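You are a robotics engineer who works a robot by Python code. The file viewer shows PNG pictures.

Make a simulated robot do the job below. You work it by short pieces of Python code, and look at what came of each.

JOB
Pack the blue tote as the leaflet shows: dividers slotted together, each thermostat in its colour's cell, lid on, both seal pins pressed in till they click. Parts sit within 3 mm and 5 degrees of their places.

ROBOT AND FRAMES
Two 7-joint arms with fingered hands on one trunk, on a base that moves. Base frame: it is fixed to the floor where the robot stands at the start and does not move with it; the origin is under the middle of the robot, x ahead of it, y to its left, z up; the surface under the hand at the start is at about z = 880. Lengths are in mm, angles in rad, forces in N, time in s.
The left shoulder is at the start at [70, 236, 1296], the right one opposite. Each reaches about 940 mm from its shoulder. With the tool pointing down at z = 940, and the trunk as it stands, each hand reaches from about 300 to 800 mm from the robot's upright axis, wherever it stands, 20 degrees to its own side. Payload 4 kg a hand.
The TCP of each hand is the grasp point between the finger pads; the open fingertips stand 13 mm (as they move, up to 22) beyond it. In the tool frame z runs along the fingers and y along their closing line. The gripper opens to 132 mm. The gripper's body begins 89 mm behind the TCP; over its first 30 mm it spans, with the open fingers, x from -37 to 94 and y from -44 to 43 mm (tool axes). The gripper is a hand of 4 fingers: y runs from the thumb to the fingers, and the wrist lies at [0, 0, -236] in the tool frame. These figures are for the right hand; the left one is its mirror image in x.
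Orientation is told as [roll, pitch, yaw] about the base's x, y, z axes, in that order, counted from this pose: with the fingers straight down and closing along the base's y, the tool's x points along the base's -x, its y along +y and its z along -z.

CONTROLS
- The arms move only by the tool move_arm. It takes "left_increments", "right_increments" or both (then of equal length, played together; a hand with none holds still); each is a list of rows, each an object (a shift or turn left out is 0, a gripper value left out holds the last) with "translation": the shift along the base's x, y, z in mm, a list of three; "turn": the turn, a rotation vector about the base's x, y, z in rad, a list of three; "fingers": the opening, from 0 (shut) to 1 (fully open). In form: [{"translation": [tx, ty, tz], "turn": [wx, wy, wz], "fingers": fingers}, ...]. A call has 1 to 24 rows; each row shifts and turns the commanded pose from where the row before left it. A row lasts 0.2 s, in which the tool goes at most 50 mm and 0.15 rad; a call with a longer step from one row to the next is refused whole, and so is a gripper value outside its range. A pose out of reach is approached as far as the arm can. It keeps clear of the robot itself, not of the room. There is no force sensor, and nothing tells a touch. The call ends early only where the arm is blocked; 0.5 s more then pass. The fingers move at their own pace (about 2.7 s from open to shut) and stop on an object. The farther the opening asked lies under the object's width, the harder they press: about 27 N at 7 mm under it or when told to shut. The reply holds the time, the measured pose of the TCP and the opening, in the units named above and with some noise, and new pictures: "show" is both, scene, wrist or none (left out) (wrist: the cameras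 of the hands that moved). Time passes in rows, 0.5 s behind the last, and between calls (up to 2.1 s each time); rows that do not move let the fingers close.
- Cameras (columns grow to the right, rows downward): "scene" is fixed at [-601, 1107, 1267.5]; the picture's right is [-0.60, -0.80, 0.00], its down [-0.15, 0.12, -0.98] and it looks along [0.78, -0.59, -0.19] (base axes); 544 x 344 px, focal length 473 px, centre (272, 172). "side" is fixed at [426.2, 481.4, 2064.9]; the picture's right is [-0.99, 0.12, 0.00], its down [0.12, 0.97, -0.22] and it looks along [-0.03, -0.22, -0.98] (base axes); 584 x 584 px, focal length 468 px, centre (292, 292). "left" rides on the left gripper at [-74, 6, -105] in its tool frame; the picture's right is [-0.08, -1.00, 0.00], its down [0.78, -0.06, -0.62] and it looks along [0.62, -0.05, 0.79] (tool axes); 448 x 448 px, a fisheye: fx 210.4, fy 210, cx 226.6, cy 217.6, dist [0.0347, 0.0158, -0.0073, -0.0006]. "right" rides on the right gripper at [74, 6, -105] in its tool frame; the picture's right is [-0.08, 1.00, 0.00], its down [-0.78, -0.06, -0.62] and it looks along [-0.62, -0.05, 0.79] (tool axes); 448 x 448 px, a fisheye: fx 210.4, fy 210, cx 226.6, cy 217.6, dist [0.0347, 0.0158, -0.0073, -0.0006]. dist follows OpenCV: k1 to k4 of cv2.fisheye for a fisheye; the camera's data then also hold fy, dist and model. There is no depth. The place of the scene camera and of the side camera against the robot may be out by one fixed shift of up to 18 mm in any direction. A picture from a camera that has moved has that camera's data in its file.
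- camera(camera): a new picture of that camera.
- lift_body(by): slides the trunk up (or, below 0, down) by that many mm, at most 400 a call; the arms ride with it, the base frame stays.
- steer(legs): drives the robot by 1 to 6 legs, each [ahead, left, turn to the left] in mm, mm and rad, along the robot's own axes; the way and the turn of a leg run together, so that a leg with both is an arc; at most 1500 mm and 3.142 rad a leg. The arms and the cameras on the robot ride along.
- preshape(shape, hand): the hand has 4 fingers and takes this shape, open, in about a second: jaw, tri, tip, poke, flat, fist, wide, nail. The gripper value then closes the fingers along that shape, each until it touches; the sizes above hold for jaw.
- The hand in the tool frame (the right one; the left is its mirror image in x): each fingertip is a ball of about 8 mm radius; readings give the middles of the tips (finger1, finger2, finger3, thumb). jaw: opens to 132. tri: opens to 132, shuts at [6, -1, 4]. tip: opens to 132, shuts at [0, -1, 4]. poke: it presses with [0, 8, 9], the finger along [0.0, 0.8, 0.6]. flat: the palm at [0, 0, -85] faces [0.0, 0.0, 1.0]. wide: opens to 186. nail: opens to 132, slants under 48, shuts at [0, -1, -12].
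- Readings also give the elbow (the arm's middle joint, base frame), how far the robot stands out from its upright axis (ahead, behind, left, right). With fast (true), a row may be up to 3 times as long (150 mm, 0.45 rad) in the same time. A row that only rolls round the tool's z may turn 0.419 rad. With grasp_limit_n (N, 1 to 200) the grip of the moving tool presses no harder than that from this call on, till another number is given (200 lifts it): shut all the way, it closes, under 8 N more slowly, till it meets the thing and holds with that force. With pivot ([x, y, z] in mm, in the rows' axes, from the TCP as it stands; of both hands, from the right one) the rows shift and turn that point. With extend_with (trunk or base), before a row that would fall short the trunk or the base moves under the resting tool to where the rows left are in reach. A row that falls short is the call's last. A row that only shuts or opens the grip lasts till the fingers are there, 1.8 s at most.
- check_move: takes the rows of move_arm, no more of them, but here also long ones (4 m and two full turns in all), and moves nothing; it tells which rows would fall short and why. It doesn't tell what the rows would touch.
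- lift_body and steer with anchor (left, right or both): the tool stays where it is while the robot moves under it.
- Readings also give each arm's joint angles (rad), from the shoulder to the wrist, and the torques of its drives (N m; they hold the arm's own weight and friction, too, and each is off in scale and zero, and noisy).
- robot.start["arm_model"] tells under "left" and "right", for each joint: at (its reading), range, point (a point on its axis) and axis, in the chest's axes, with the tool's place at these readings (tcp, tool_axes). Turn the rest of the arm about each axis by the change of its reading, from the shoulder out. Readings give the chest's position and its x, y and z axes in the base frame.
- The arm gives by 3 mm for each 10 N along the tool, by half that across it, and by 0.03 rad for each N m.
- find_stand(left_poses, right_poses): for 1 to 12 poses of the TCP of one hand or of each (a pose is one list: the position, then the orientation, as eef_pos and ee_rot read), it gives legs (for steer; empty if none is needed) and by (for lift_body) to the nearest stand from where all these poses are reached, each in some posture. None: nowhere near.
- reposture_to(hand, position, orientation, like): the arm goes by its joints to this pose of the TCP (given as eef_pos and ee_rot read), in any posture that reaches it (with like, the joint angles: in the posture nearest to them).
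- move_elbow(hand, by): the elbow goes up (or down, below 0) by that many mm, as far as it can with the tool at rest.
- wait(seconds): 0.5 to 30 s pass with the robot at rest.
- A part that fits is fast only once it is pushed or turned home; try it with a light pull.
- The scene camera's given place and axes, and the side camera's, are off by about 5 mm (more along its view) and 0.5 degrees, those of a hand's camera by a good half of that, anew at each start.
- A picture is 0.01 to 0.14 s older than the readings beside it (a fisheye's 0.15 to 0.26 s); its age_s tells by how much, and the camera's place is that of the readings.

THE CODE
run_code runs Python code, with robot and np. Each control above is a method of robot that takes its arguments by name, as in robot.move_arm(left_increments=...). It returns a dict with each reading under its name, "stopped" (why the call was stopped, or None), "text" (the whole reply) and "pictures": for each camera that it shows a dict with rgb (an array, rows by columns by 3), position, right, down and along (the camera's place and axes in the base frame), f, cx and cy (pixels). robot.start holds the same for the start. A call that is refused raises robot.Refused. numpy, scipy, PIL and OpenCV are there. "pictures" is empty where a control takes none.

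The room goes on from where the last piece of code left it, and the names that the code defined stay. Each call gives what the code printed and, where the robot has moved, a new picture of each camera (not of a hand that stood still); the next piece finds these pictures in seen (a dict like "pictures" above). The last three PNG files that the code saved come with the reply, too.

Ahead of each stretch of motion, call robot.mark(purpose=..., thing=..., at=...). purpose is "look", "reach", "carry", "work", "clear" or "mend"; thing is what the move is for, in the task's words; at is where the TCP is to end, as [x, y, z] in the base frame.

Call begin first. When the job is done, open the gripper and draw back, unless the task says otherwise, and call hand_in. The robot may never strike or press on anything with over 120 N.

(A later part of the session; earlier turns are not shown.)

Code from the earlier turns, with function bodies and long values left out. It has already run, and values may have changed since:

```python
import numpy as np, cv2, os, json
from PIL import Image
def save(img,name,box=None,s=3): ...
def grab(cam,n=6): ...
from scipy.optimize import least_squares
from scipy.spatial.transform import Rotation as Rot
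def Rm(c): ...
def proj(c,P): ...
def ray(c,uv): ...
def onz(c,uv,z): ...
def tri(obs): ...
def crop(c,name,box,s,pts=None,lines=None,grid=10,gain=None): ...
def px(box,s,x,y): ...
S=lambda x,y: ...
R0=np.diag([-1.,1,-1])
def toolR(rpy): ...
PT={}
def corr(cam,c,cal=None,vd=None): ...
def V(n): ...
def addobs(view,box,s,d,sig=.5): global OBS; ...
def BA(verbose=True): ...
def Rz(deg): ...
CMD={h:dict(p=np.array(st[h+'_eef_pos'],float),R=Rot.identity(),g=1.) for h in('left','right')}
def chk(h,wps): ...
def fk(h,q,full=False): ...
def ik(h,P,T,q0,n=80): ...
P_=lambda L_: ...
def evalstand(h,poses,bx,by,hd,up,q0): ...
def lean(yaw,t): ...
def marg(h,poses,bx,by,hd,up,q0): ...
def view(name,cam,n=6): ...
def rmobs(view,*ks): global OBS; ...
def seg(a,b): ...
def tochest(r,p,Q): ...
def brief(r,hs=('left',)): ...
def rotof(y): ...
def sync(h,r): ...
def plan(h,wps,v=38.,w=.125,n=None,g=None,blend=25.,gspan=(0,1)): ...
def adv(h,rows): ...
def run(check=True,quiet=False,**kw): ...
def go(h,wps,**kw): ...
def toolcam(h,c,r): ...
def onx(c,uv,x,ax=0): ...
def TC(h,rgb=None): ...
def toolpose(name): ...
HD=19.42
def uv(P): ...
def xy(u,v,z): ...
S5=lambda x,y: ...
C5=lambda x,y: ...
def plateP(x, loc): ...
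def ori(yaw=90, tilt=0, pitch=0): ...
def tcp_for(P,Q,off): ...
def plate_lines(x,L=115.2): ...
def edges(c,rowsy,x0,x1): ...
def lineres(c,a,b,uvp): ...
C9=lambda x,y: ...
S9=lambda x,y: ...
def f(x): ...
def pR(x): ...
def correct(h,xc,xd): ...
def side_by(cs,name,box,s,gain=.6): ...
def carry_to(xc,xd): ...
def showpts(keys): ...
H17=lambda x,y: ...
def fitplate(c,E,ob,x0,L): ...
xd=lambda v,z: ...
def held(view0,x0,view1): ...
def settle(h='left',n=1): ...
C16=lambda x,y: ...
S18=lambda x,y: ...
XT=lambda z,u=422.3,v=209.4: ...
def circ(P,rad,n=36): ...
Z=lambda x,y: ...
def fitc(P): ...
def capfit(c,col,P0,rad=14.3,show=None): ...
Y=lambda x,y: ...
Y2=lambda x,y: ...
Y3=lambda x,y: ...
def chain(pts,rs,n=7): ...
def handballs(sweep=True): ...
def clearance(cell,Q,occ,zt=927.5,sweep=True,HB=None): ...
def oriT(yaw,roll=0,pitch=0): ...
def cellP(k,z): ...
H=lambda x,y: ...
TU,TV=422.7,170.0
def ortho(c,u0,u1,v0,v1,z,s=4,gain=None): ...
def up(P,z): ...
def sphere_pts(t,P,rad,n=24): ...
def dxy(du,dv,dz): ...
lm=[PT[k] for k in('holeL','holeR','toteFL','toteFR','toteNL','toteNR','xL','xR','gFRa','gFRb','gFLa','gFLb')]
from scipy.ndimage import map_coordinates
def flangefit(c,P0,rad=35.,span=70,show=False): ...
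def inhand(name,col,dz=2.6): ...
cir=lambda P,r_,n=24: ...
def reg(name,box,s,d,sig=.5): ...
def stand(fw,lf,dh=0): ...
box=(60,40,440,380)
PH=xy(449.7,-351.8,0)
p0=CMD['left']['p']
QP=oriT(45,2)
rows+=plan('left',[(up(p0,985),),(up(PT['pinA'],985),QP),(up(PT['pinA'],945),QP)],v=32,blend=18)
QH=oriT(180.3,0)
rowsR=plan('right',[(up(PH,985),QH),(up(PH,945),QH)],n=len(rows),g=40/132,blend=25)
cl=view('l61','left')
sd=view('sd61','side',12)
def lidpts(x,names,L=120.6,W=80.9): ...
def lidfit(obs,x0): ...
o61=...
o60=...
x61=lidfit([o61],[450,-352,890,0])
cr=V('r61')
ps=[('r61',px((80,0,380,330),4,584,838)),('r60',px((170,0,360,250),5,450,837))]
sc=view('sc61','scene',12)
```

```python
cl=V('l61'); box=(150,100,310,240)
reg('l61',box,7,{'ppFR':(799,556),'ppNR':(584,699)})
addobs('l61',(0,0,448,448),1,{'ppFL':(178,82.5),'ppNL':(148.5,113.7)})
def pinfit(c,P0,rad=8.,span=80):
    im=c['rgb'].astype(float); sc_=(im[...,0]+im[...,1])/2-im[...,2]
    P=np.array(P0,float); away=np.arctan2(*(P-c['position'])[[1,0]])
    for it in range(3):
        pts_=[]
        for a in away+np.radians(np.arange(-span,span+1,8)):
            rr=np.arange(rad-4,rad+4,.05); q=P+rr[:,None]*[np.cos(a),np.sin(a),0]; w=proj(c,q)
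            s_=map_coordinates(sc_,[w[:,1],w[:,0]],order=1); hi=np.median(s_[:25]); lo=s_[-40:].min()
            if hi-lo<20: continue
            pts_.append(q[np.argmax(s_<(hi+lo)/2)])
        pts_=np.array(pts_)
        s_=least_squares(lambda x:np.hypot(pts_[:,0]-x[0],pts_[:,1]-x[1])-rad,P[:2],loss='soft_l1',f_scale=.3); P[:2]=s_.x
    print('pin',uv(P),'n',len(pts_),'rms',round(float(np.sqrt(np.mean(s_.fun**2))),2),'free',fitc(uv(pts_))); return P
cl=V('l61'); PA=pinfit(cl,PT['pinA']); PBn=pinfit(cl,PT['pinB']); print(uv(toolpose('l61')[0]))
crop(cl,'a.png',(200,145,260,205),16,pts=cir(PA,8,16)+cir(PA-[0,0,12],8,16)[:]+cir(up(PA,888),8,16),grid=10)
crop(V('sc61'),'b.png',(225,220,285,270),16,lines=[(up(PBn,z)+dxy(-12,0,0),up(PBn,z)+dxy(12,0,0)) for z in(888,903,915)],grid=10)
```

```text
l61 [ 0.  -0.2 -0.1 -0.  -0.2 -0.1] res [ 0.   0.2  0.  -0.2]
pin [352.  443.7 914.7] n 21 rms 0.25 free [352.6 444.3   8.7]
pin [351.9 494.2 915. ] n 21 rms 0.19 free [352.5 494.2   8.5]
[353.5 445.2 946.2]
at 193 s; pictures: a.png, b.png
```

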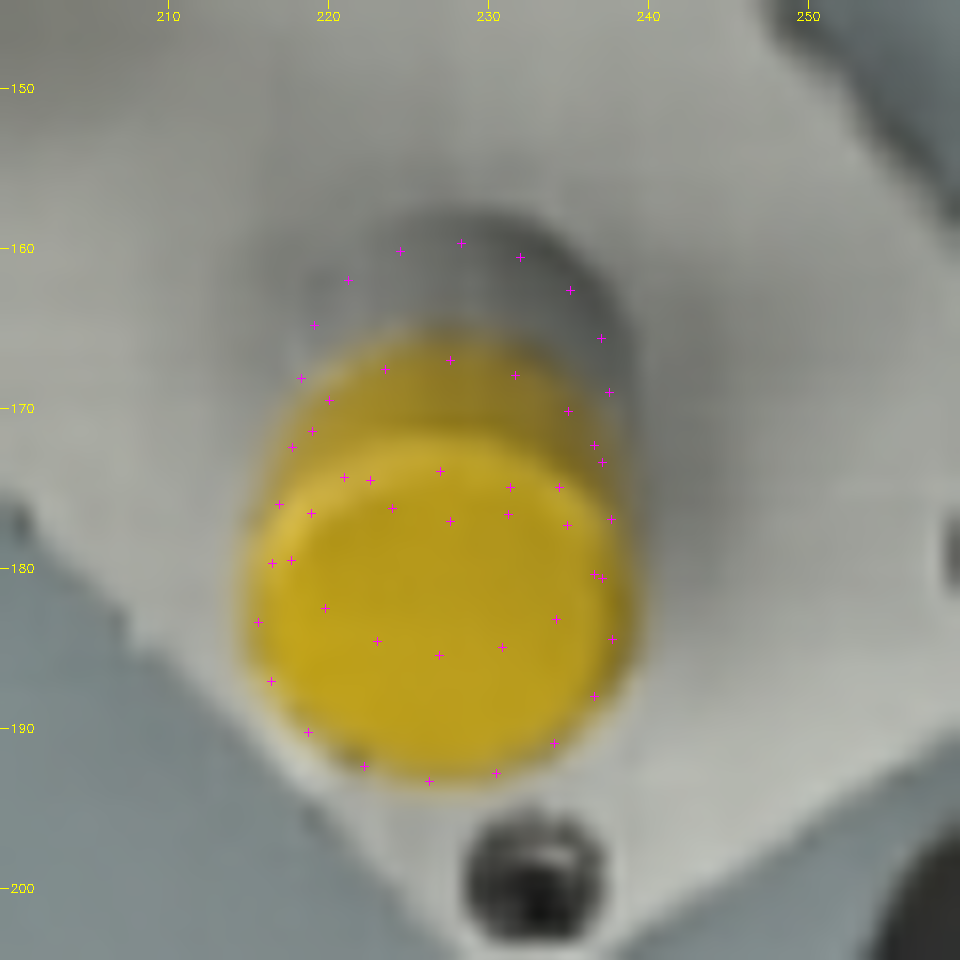

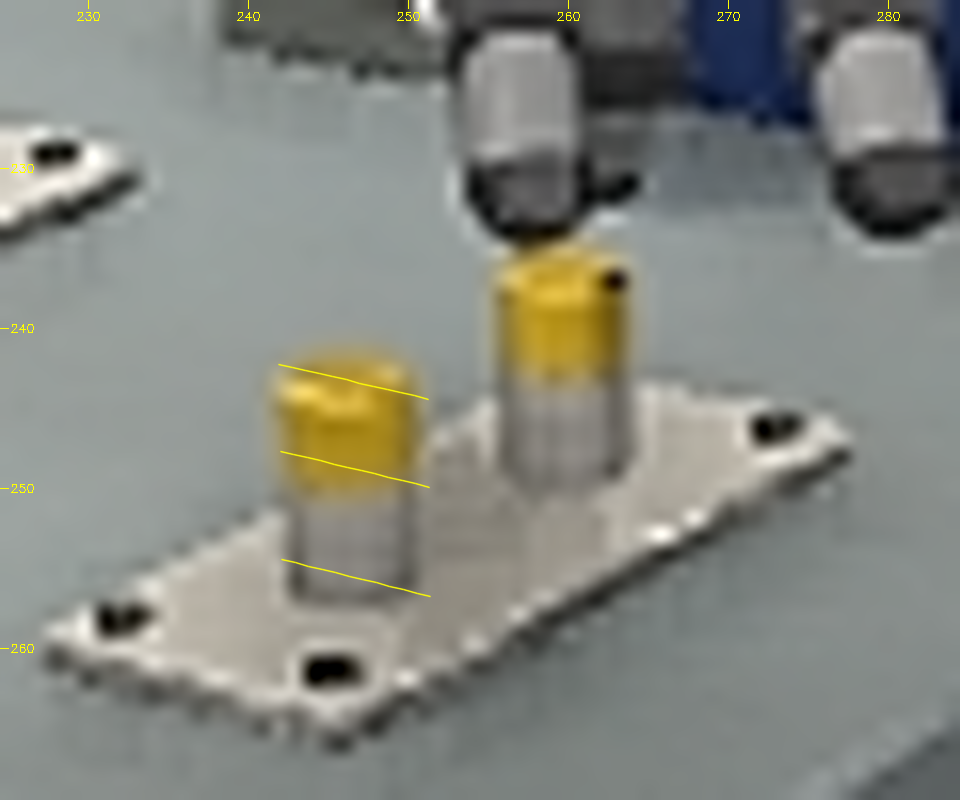

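```python
pr=CMD['right']['p']+dxy(-1.5,.2,-39.3); pl=CMD['left']['p']+dxy(.2,.2,-30.8)
robot.mark(purpose='reach',thing='lid and seal pin',at=pr.tolist())
r=run(left=plan('left',[(pl,)],n=5,g=28/132)+[{},{'fingers':9/132},{},{},{}],right=plan('right',[(pr,oriT(179.85))],n=5,g=28/132)+[{},{'fingers':6/132},{},{},{}],grasp_limit_n=14)
cl=view('l62','left'); cr=view('r62','right',12)
print(uv(toolpose('l62')[0]),uv(toolpose('r62')[0])); pinfit(cl,PT['pinA'],8.8,50)
crop(cl,'a.png',(170,150,290,260),8,gain=.8)
crop(cr,'b.png',(60,0,380,340),4,gain=1.0,grid=20)
```

```text
left cmd [185.4 536.5 914.2] err [-1.  -0.5  1.7] mrad [0.5 1.  3.7] open 14.6 stopped None
right cmd [ 539.6 -182.6  905.7] err [-0.4 -1.8 -1.1] mrad [5.  0.7 0.3] open 13.5 stopped None
t 195.4 stopped None
left [184.4, 536.0, 915.9] [2.06, 0.0, 64.63] open 14.6 q [1.717, 1.255, -2.166, 2.054, -1.176, -0.169, -1.642] 
  tq [17.15, -3.81, 11.83, -0.26, -0.26, -0.09, 0.11] tips [[-23.1, 84.8, 2.0], [-0.5, 13.6, 5.0], [22.6, 89.3, -1.7], [0.2, -15.8, 3.4]] chest [-20.8, 29.5, 1348.3]
right [539.2, -184.4, 904.6] [-0.29, 0.06, -160.71] open 13.5 q [1.707, 1.171, -2.176, 1.841, -1.087, -0.073, -2.456] 
  tq [12.07, -0.68, 6.88, 1.3, -0.16, -0.04, -0.15] tips [[23.4, 15.0, 4.6], [-0.5, 14.2, 3.9], [-22.8, 13.8, 5.2], [-0.2, -14.7, 2.8]] chest [-20.8, 29.5, 1348.3]
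[353.8 444.6 915.6] [ 449.  -352.8  906.4]
pin [352.5 443.5 914.7] n 13 rms 0.17 free [352.  443.1   8.3]
at 195 s; pictures: scene, right, left, side, a.png, b.png
```

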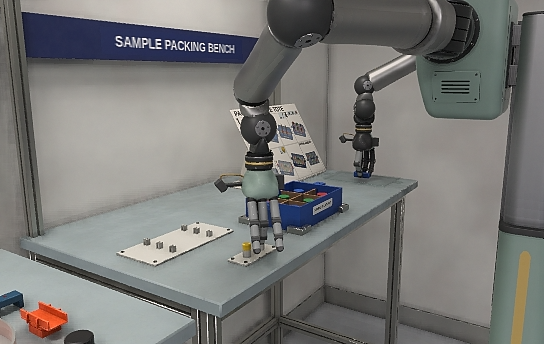

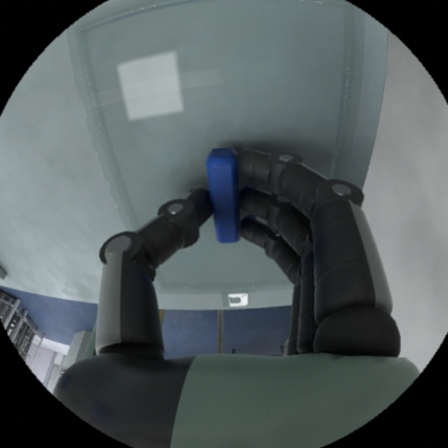

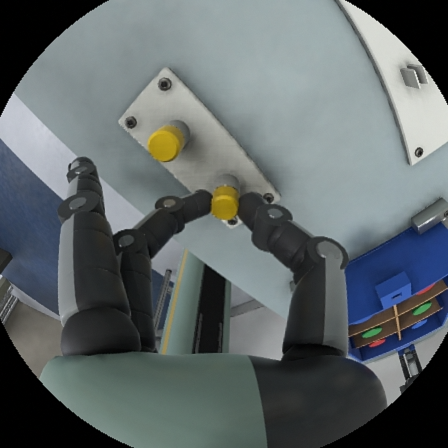

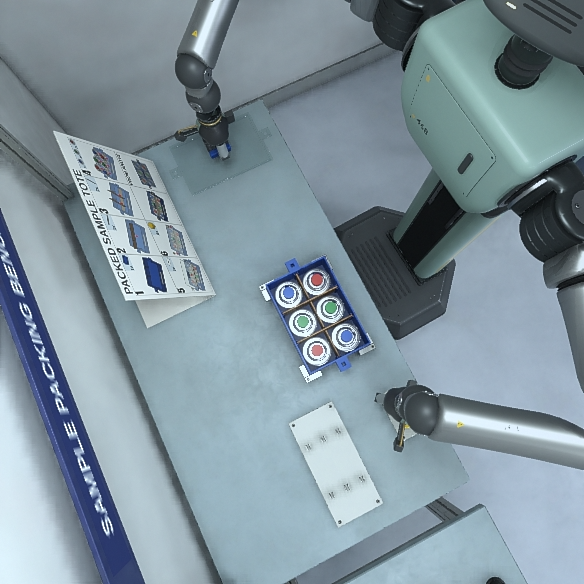

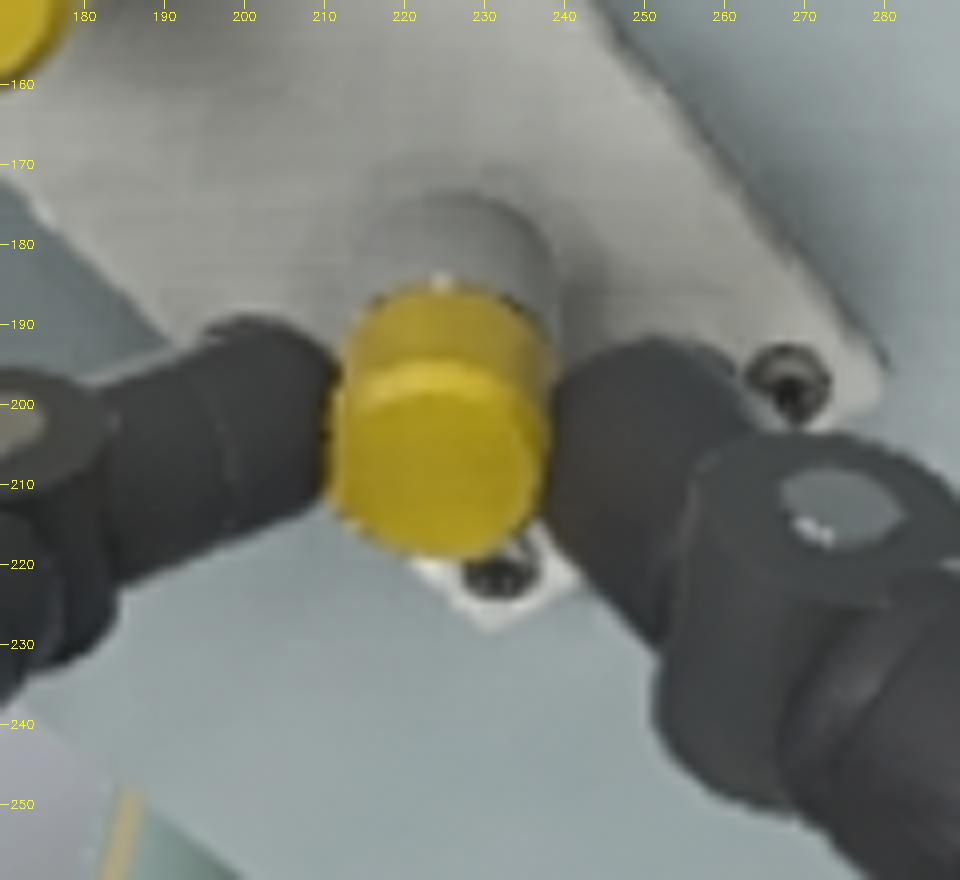

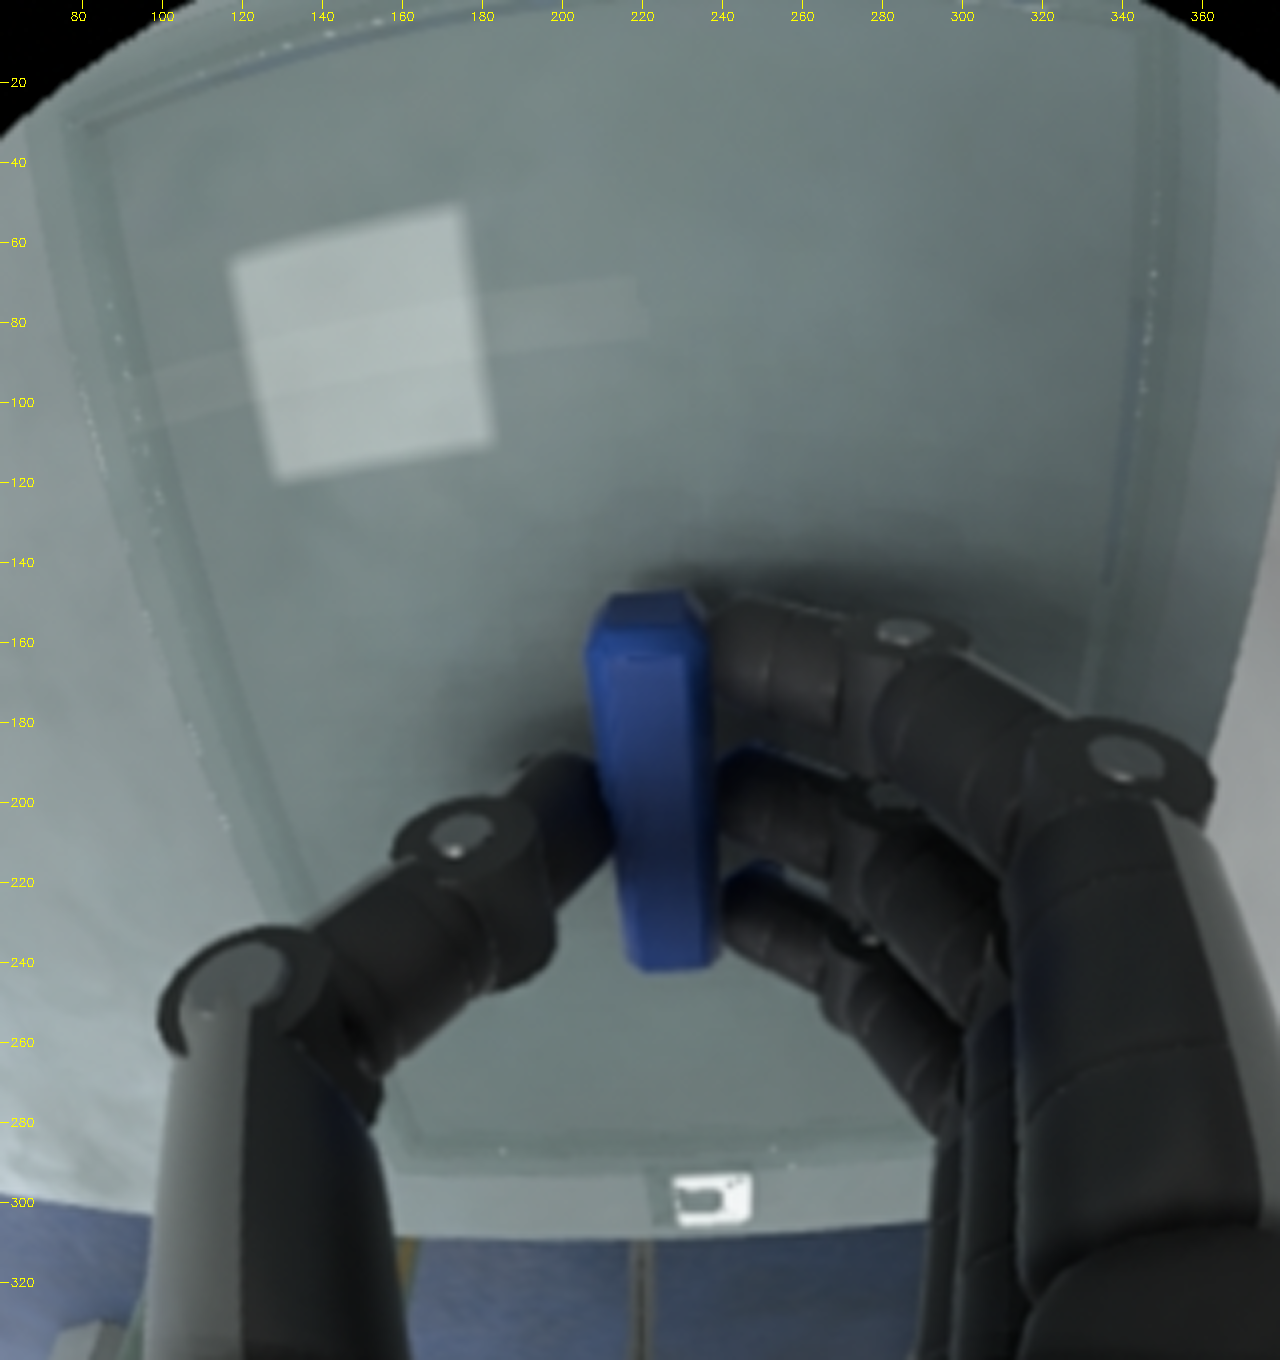

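```python
QT=oriT(89.9); tgt=xy(TU,TV,984)
robot.mark(purpose='carry',thing='lid',at=up(tgt,965).tolist())
q0=CMD['right']['p']
rows=[{'translation':[0,0,3]},{'translation':[0,0,8]}]; CMD['right']['p']=q0+[0,0,11]
rows+=plan('right',[(up(q0,965),),(xy(442,-250,1012),oriT(160)),(xy(TU,110,1012),QT),(up(tgt,1005),QT),(tgt,)],v=36,w=.12,blend=25,n=20); CMD['right']['p']=q0
print(len(rows),max(np.linalg.norm(x['translation']) for x in rows),max(np.linalg.norm(x.get('turn',[0])) for x in rows))
r=run(right=rows+[{},{}])
cr=view('r63','right',12); cl=view('l63','left',12); sc=view('sc63','scene',12); sd=view('sd63','side',12)
print(uv(toolpose('r63')[0]))
crop(cr,'a.png',(40,0,400,340),4,pts=lm,grid=20)
crop(cl,'b.png',(330,230,448,380),8,pts=lm,grid=20)
crop(sc,'c.png',(225,150,365,245),10,pts=lm,grid=20)
```

```text
22 31.87484251237469 0.10624947504115266
right cmd [342.1 300.9 984. ] err [-0.8 -1.1 -0.8] mrad [0.9 3.5 1. ] open 13.3 stopped None
t 200.7 stopped None
right [341.3, 299.8, 983.2] [0.17, -0.11, 109.38] open 13.3 q [1.747, -0.147, -1.93, 1.543, -1.187, 0.183, 0.171] 
  tq [17.68, 3.3, 7.3, -0.11, -0.13, -0.04, -0.15] tips [[23.0, 13.8, 4.9], [-0.2, 12.4, 4.6], [-23.7, 13.2, 5.0], [-0.2, -14.7, 2.8]] chest [-21.8, 34.0, 1347.4]
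[422.4 168.8 984.1]
at 201 s; pictures: scene, right, side, a.png, b.png, c.png
```

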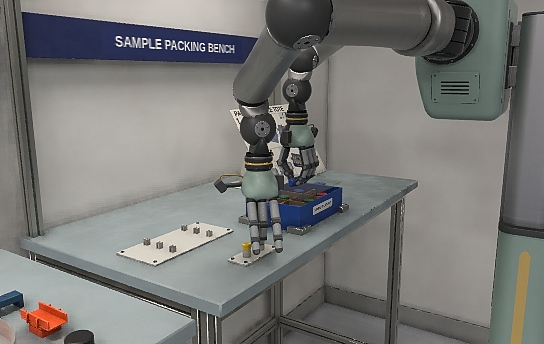

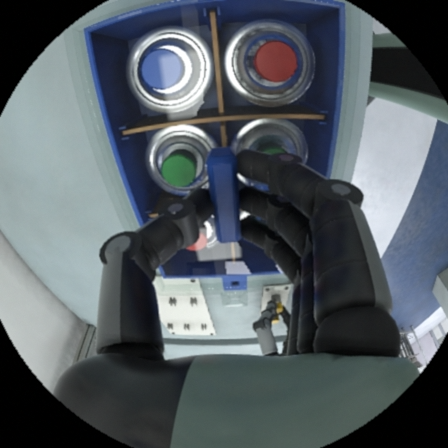

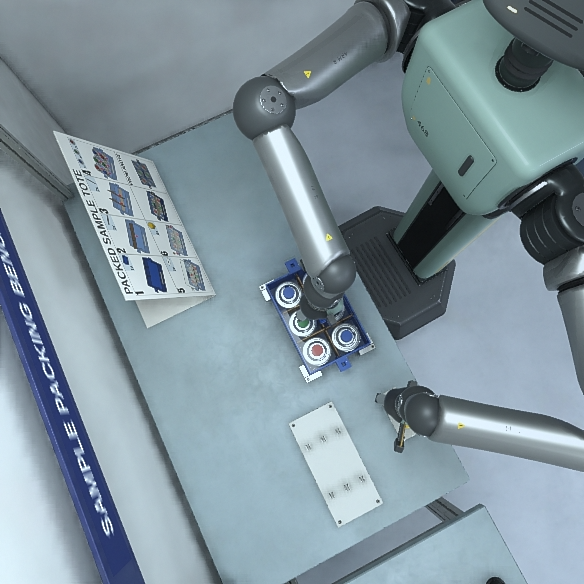

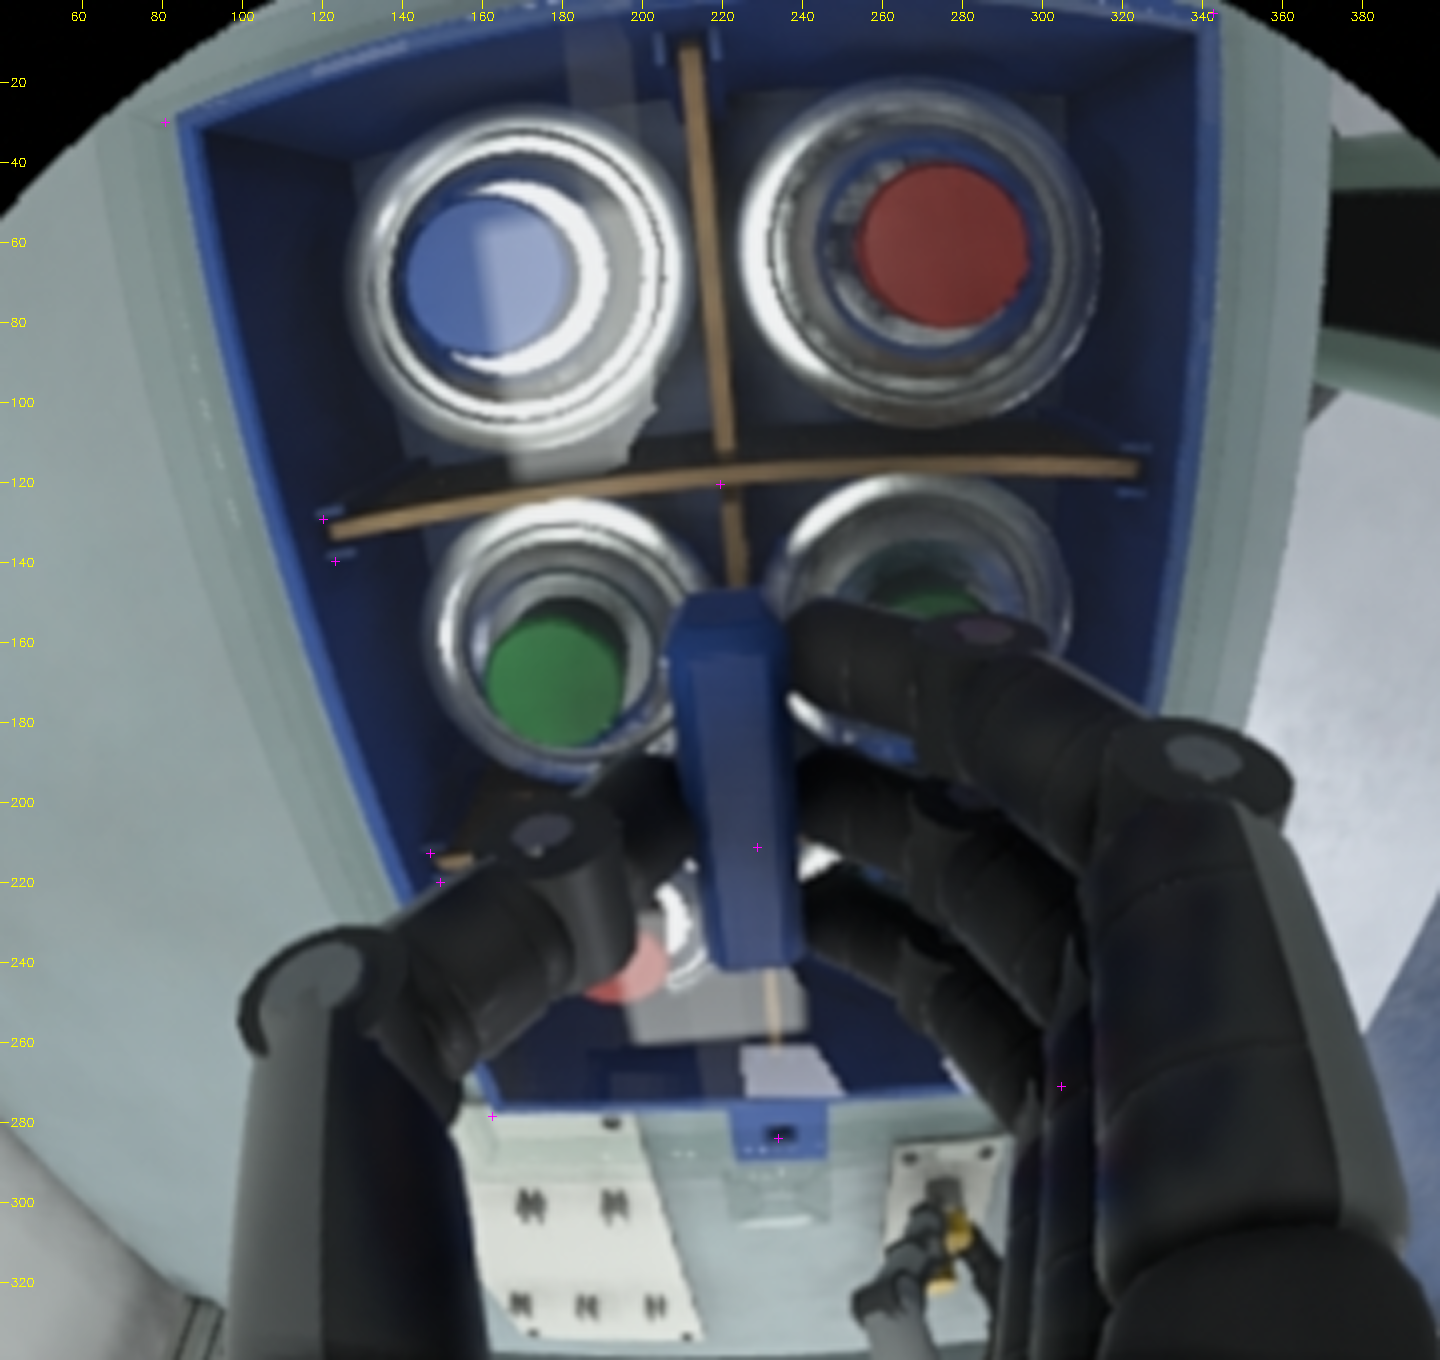

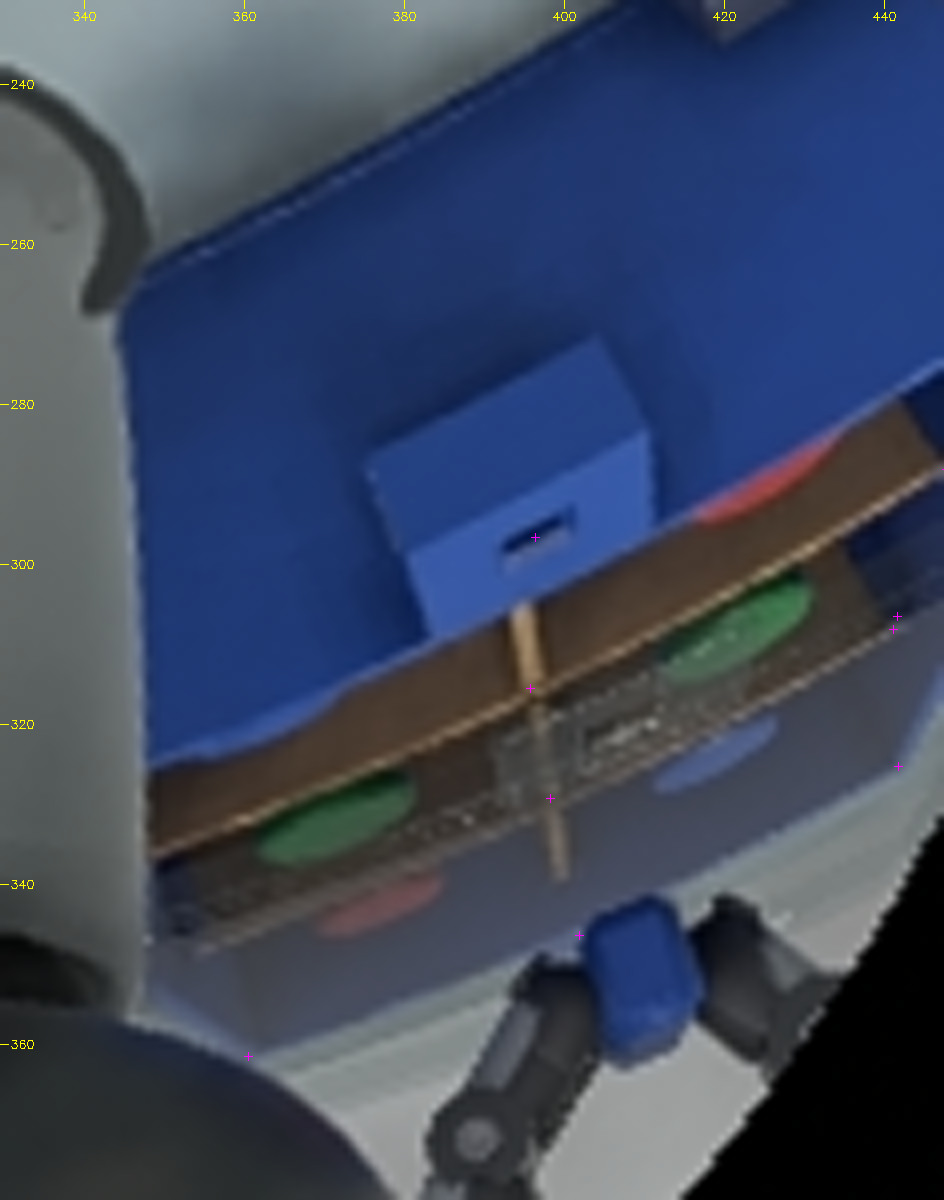

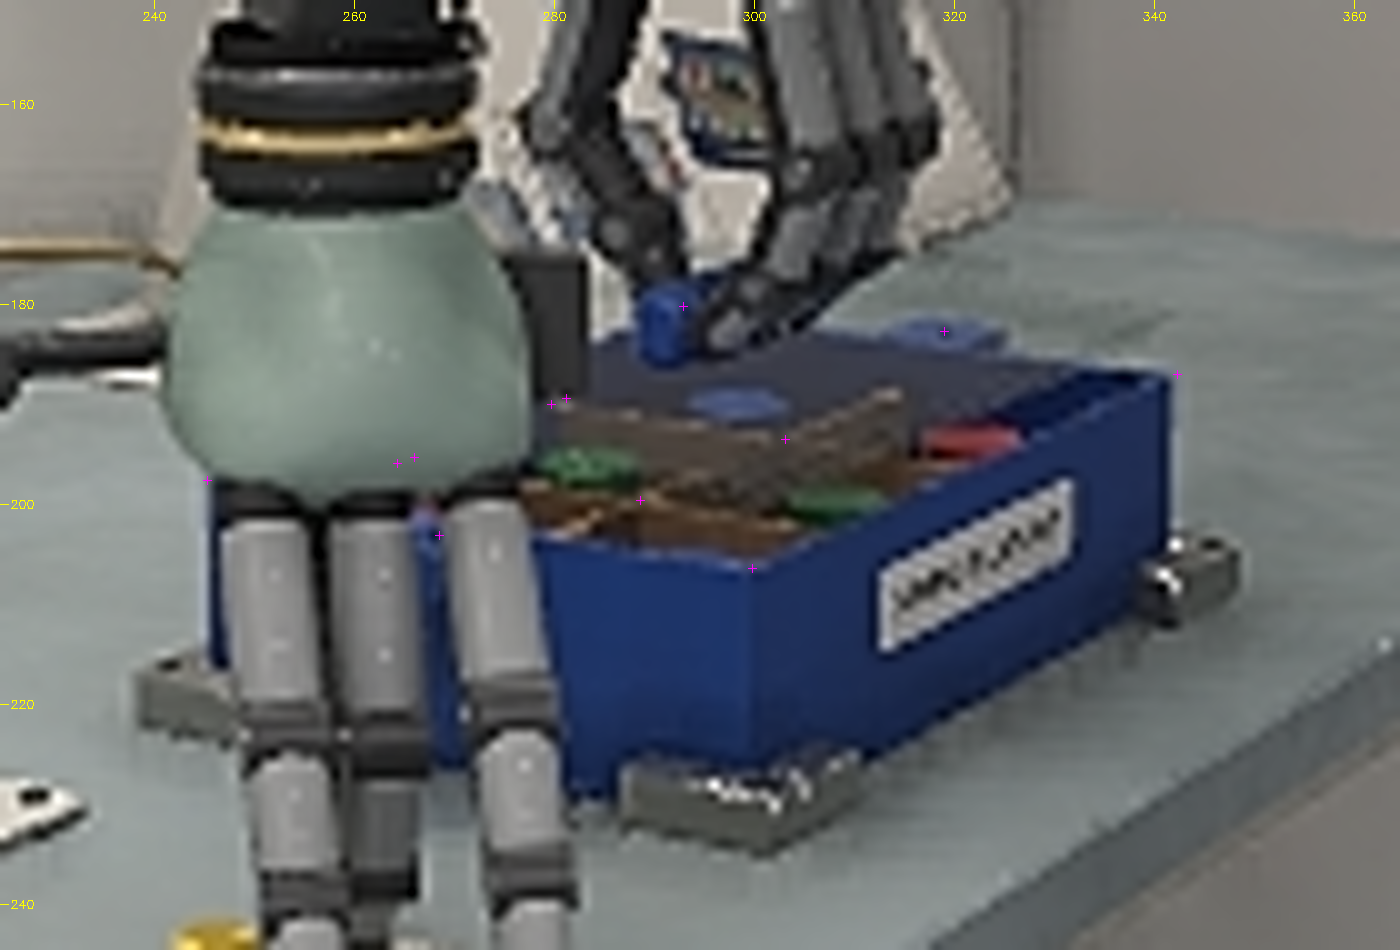

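```python
box=(40,0,400,340)
reg('r63',box,4,{'toteFR':(175,116),'toteFL':(496,1113),'holeL':(779,1134),'xR':(727,473)})
cr=V('r63')
for k,col in(('NR','r'),('FR','b'),('FM','g')): capfit(cr,col,cellP(k,931.3),14.7)
def enh(c,g=4,s=6):
    d=dict(c); f=c['rgb'].astype(float); y=f.mean(2); m=cv2.medianBlur(y.astype(np.uint8),2*s+1).astype(float)
    d['rgb']=np.clip(128+(y-m)[...,None]*g+(f-y[...,None])*.3,0,255).astype(np.uint8); return d
P62,T62=toolpose('r62'); P63,T63=toolpose('r63')
def lidlines(x): 
    p=lidpts(x,['a','b','d','c','k1','t1','t2','k2','k3','t3','t4','k4']); return [(p[i],p[j]) for i,j in((0,1),(1,2),(2,3),(3,0),(4,5),(5,6),(6,7),(8,9),(9,10),(10,11))]
print(uv(P63),np.degrees(Rot.from_matrix(T63@R0.T).as_euler('xyz')))
crop(enh(V('r62'),8),'a.png',(40,0,400,340),4,grid=20)
crop(enh(cr,8),'b.png',(40,0,400,340),4,grid=20)
```

```text
r63 [ 0.6  1.4  1.1 -0.7 -1.3  0.1] res [-0.2 -0.4 -0.2 -0.4  0.6 -0.1 -0.2  0.9]
cap [383.4  91.9 931.3] n 21 rms 0.09 free fit [383.4  91.9  14.7]
cap [461.   89.5 931.3] n 21 rms 1.06 free fit [456.5  90.6  18.9]
cap [461.2 169.7 931.3] n 21 rms 0.28 free fit [461.7 170.3  14. ]
[423.5 169.8 985.1] [  0.1   0.  109.3]
at 201 s; pictures: a.png, b.png
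```

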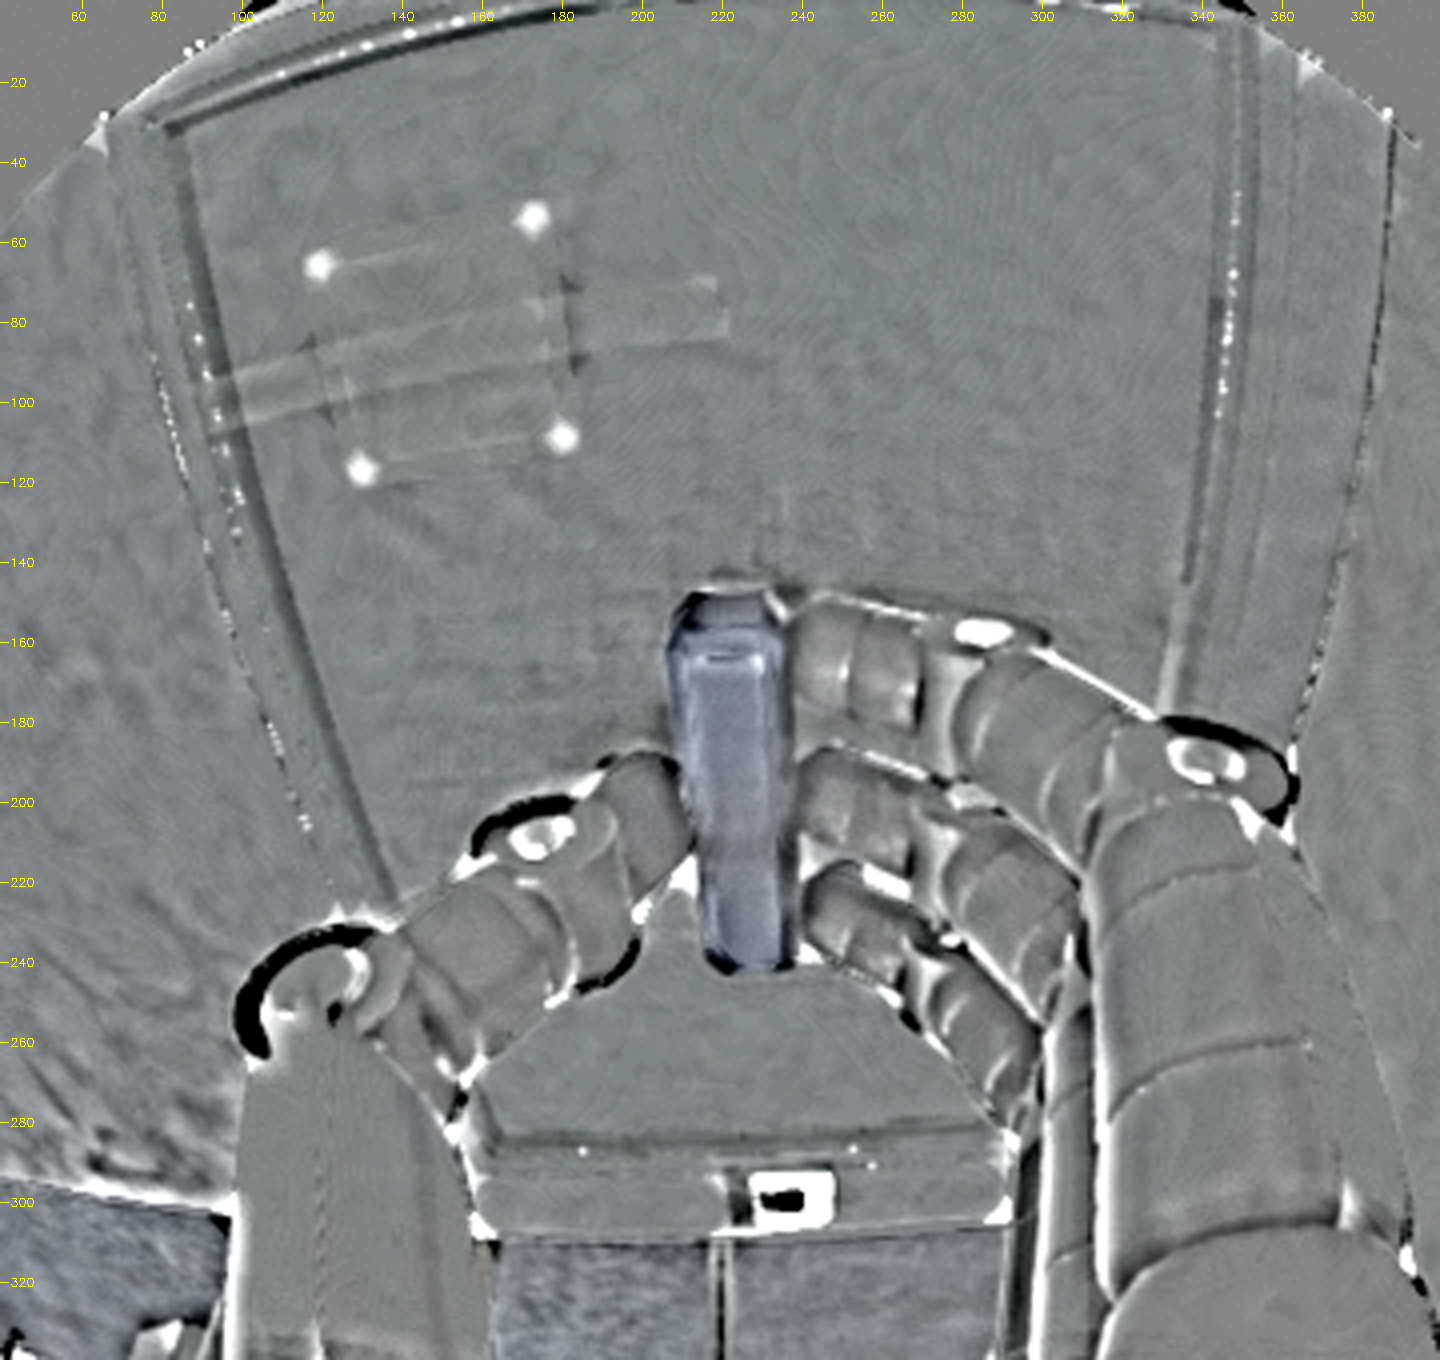

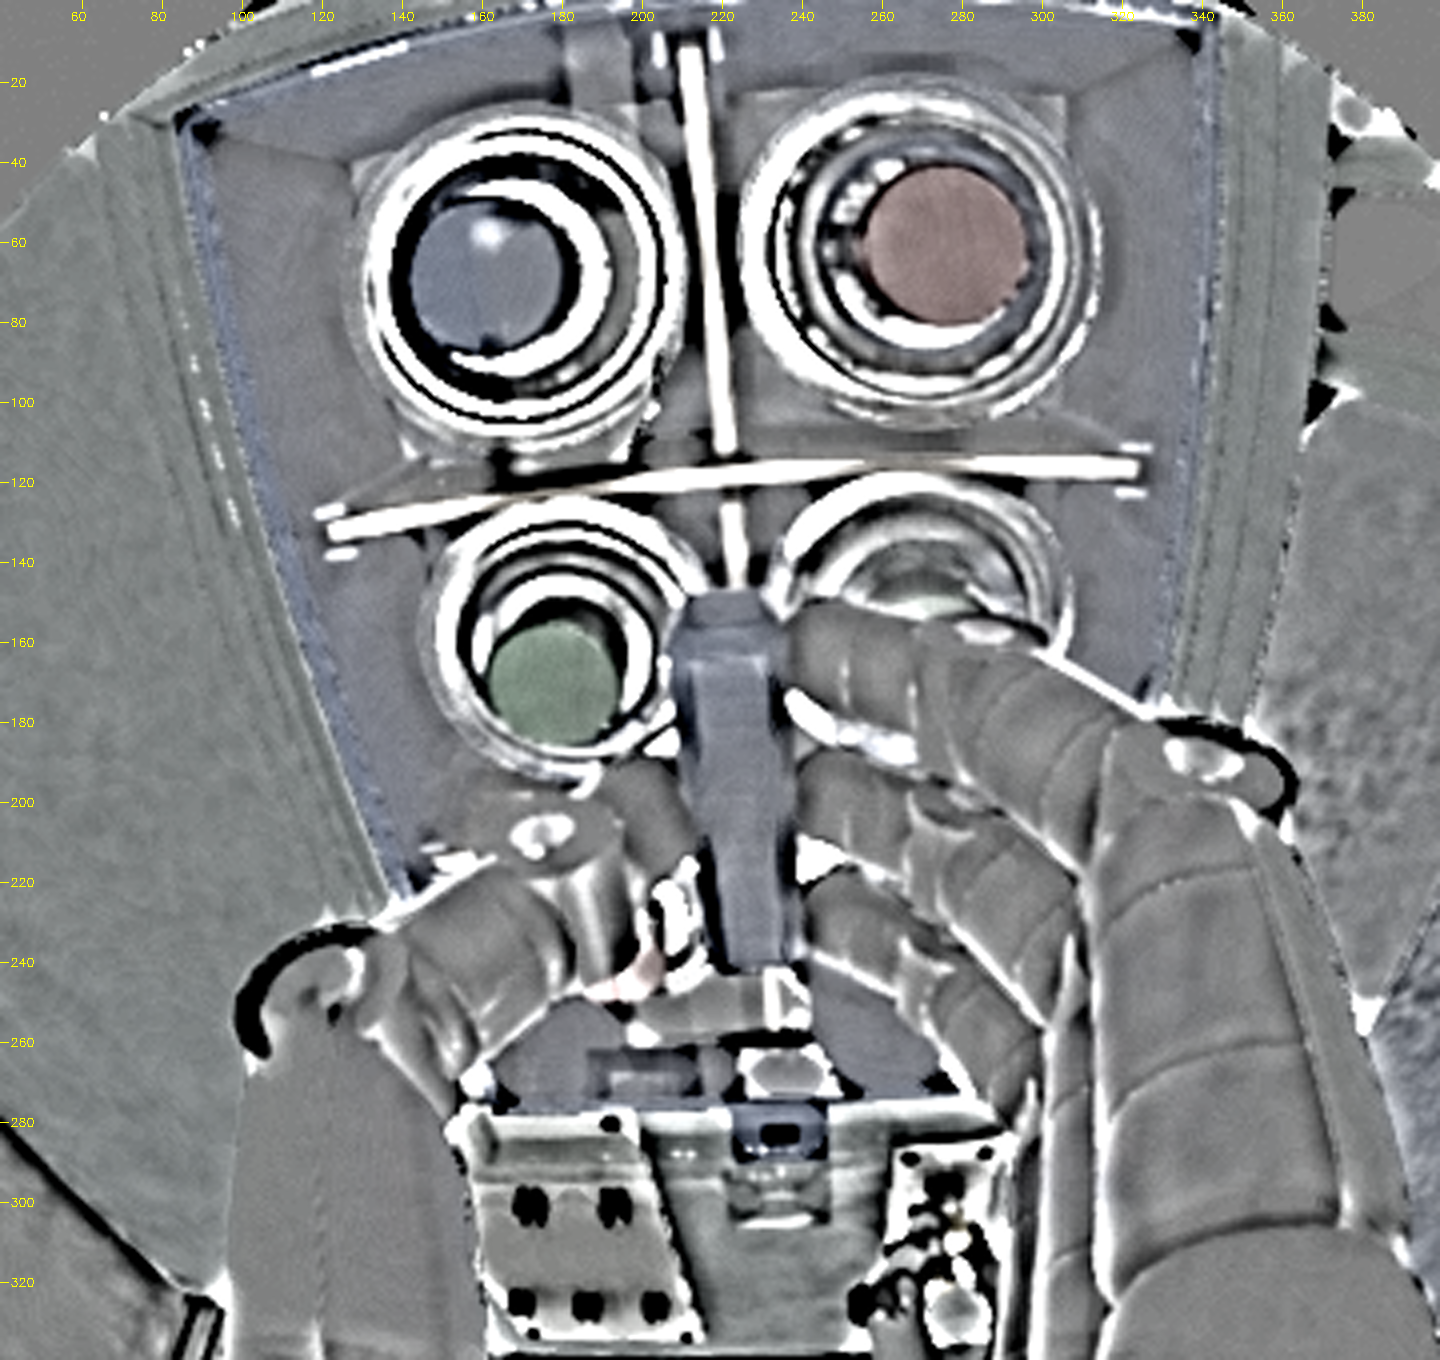

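```python
def edgeobs(c,x,segs,half=4.5):
    """sub-pixel points on the lid's outer edge: step from bright (outside) to dark (inside)"""
    y=c['rgb'].astype(float).mean(2); R=Rz(HD+x[3])*Rot.from_euler('xy',x[4:6],degrees=True); C=xy(*x[:3]); out=[]
    for ax,val,t0,t1 in segs:
        n=np.array([0,np.sign(val),0.]) if ax=='y' else np.array([np.sign(val),0,0.]); tv=np.array([1.,0,0]) if ax=='y' else np.array([0,1.,0])
        for t in np.arange(t0,t1,10):
            ss=np.arange(-half,half,.1); tt=np.linspace(t,t+10,15)
            Q=C+R.apply((n*(abs(val)+ss[:,None,None])+tv*tt[None,:,None]).reshape(-1,3)); w=proj(c,Q)
            pr=np.median(map_coordinates(y,[w[:,1],w[:,0]],order=3).reshape(len(ss),-1),1); d=pr[10:]-pr[:-10]; i=np.argmax(d)
            out.append((ax,val,proj(c,C+R.apply(n*(abs(val)+ss[i+5])+tv*(t+5))),round(float(ss[i+5]),1),round(float(d[i]),1),t))
    return out
def edgefit(obs,x0,extra=None):
    def f(x):
        R=Rz(HD+x[3])*Rot.from_euler('xy',x[4:6],degrees=True); C=xy(*x[:3]); r_=[]
        for c,ob in obs:
            for ax,val,p,*_ in ob:
                d=R.inv().apply(ray(c,p)); o=R.inv().apply(c['position']-C); q=o-d*o[2]/d[2]; r_.append(q[1 if ax=='y' else 0]-val)
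        return np.r_[r_,extra(x) if extra else[]]
    s_=least_squares(f,x0,loss='soft_l1',f_scale=.4); print(np.round(s_.x,2).tolist(),'res',s_.fun); return s_.x
c62=V('r62'); x62=np.array([449.1,-351.8,889.,-.2,0,0])
e62=edgeobs(c62,x62,[('y',80.9,-10,110),('y',-80.9,10,100),('x',-120.6,-60,-20),('x',-120.6,20,70)],3); print([e[3:] for e in e62])
x63=np.array([423.5,169.7,967.7,-90.1,-2.,0])
e63=edgeobs(cr,x63,[('y',80.9,-10,110),('y',-80.9,10,100),('x',-120.6,-50,-20),('x',-120.6,20,70)],3); print([e[3:] for e in e63])
x63[4]=2.
e63b=edgeobs(cr,x63,[('y',80.9,-10,110),('y',-80.9,10,100),('x',-120.6,-50,-20),('x',-120.6,20,70)],3); print([e[3:] for e in e63b])
cl=V('l63'); crop(enh(cl,5),'a.png',(330,290,448,380),10,grid=10,lines=lidlines(x63)); crop(cl,'b.png',(330,290,448,380),10,grid=10,gain=.7)
```

```text
[(-1.0, 6.3, np.int64(-10)), (-0.8, 7.1, np.int64(0)), (-2.4, 8.0, np.int64(10)), (-1.5, 5.7, np.int64(20)), (-1.9, 5.9, np.int64(30)), (-1.1, 7.6, np.int64(40)), (-1.1, 6.7, np.int64(50)), (-2.5, 11.9, np.int64(60)), (-2.5, 4.0, np.int64(70)), (-1.2, 7.2, np.int64(80)), (-1.5, 7.4, np.int64(90)), (-1.5, 7.9, np.int64(100)), (2.4, 2.1, np.int64(10)), (2.4, 3.2, np.int64(20)), (2.4, 3.7, np.int64(30)), (2.4, 4.1, np.int64(40)), (2.4, 3.8, np.int64(50)), (2.4, 5.0, np.int64(60)), (2.4, 4.1, np.int64(70)), (2.4, 4.7, np.int64(80)), (2.4, 5.4, np.int64(90)), (1.5, 3.3, np.int64(-60)), (2.4, 2.1, np.int64(-50)), (2.4, 2.9, np.int64(-40)), (2.4, 3.7, np.int64(-30)), (1.9, 3.9, np.int64(20)), (2.0, 3.9, np.int64(30)), (0.9, 4.7, np.int64(40)), (1.1, 3.7, np.int64(50)), (1.4, 4.2, np.int64(60))]
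[(-2.3, 4.8, np.int64(-10)), (-2.4, 3.9, np.int64(0)), (-2.3, 4.6, np.int64(10)), (-2.4, 4.6, np.int64(20)), (-2.5, 5.1, np.int64(30)), (-2.5, 4.9, np.int64(40)), (-2.5, 4.9, np.int64(50)), (-2.5, 3.8, np.int64(60)), (-2.5, 2.7, np.int64(70)), (-2.5, 2.1, np.int64(80)), (-2.5, 1.2, np.int64(90)), (2.4, 1.4, np.int64(100)), (-1.9, 9.2, np.int64(10)), (-1.9, 9.6, np.int64(20)), (-1.9, 9.2, np.int64(30)), (-2.1, 8.5, np.int64(40)), (-2.1, 8.9, np.int64(50)), (-2.2, 9.1, np.int64(60)), (-2.1, 9.4, np.int64(70)), (-2.3, 10.5, np.int64(80)), (-2.3, 10.1, np.int64(90)), (-2.5, -3.3, np.int64(-50)), (-1.3, 6.2, np.int64(-40)), (-1.3, 2.5, np.int64(-30)), (-2.5, 1.1, np.int64(20)), (-2.3, 4.6, np.int64(30)), (-1.6, 2.7, np.int64(40)), (-2.0, 2.2, np.int64(50)), (-0.7, 2.0, np.int64(60))]
[(0.1, 6.9, np.int64(-10)), (0.1, 6.5, np.int64(0)), (-0.1, 7.5, np.int64(10)), (0.0, 6.7, np.int64(20)), (-0.3, 7.1, np.int64(30)), (-0.3, 7.0, np.int64(40)), (-0.4, 6.7, np.int64(50)), (-0.6, 7.4, np.int64(60)), (-0.7, 7.2, np.int64(70)), (-0.9, 7.5, np.int64(80)), (-0.9, 7.4, np.int64(90)), (-1.0, 7.7, np.int64(100)), (1.9, 8.0, np.int64(10)), (1.6, 7.8, np.int64(20)), (1.6, 7.6, np.int64(30)), (1.5, 7.7, np.int64(40)), (1.5, 8.4, np.int64(50)), (1.4, 8.7, np.int64(60)), (1.4, 9.1, np.int64(70)), (1.3, 9.8, np.int64(80)), (1.2, 9.0, np.int64(90)), (-2.0, 14.1, np.int64(-50)), (0.7, 1.4, np.int64(-40)), (1.7, 2.5, np.int64(-30)), (2.4, 2.8, np.int64(20)), (1.9, 4.5, np.int64(30)), (1.2, 4.0, np.int64(40)), (2.2, 5.6, np.int64(50)), (0.5, 1.7, np.int64(60))]
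at 201 s; pictures: a.png, b.png
```

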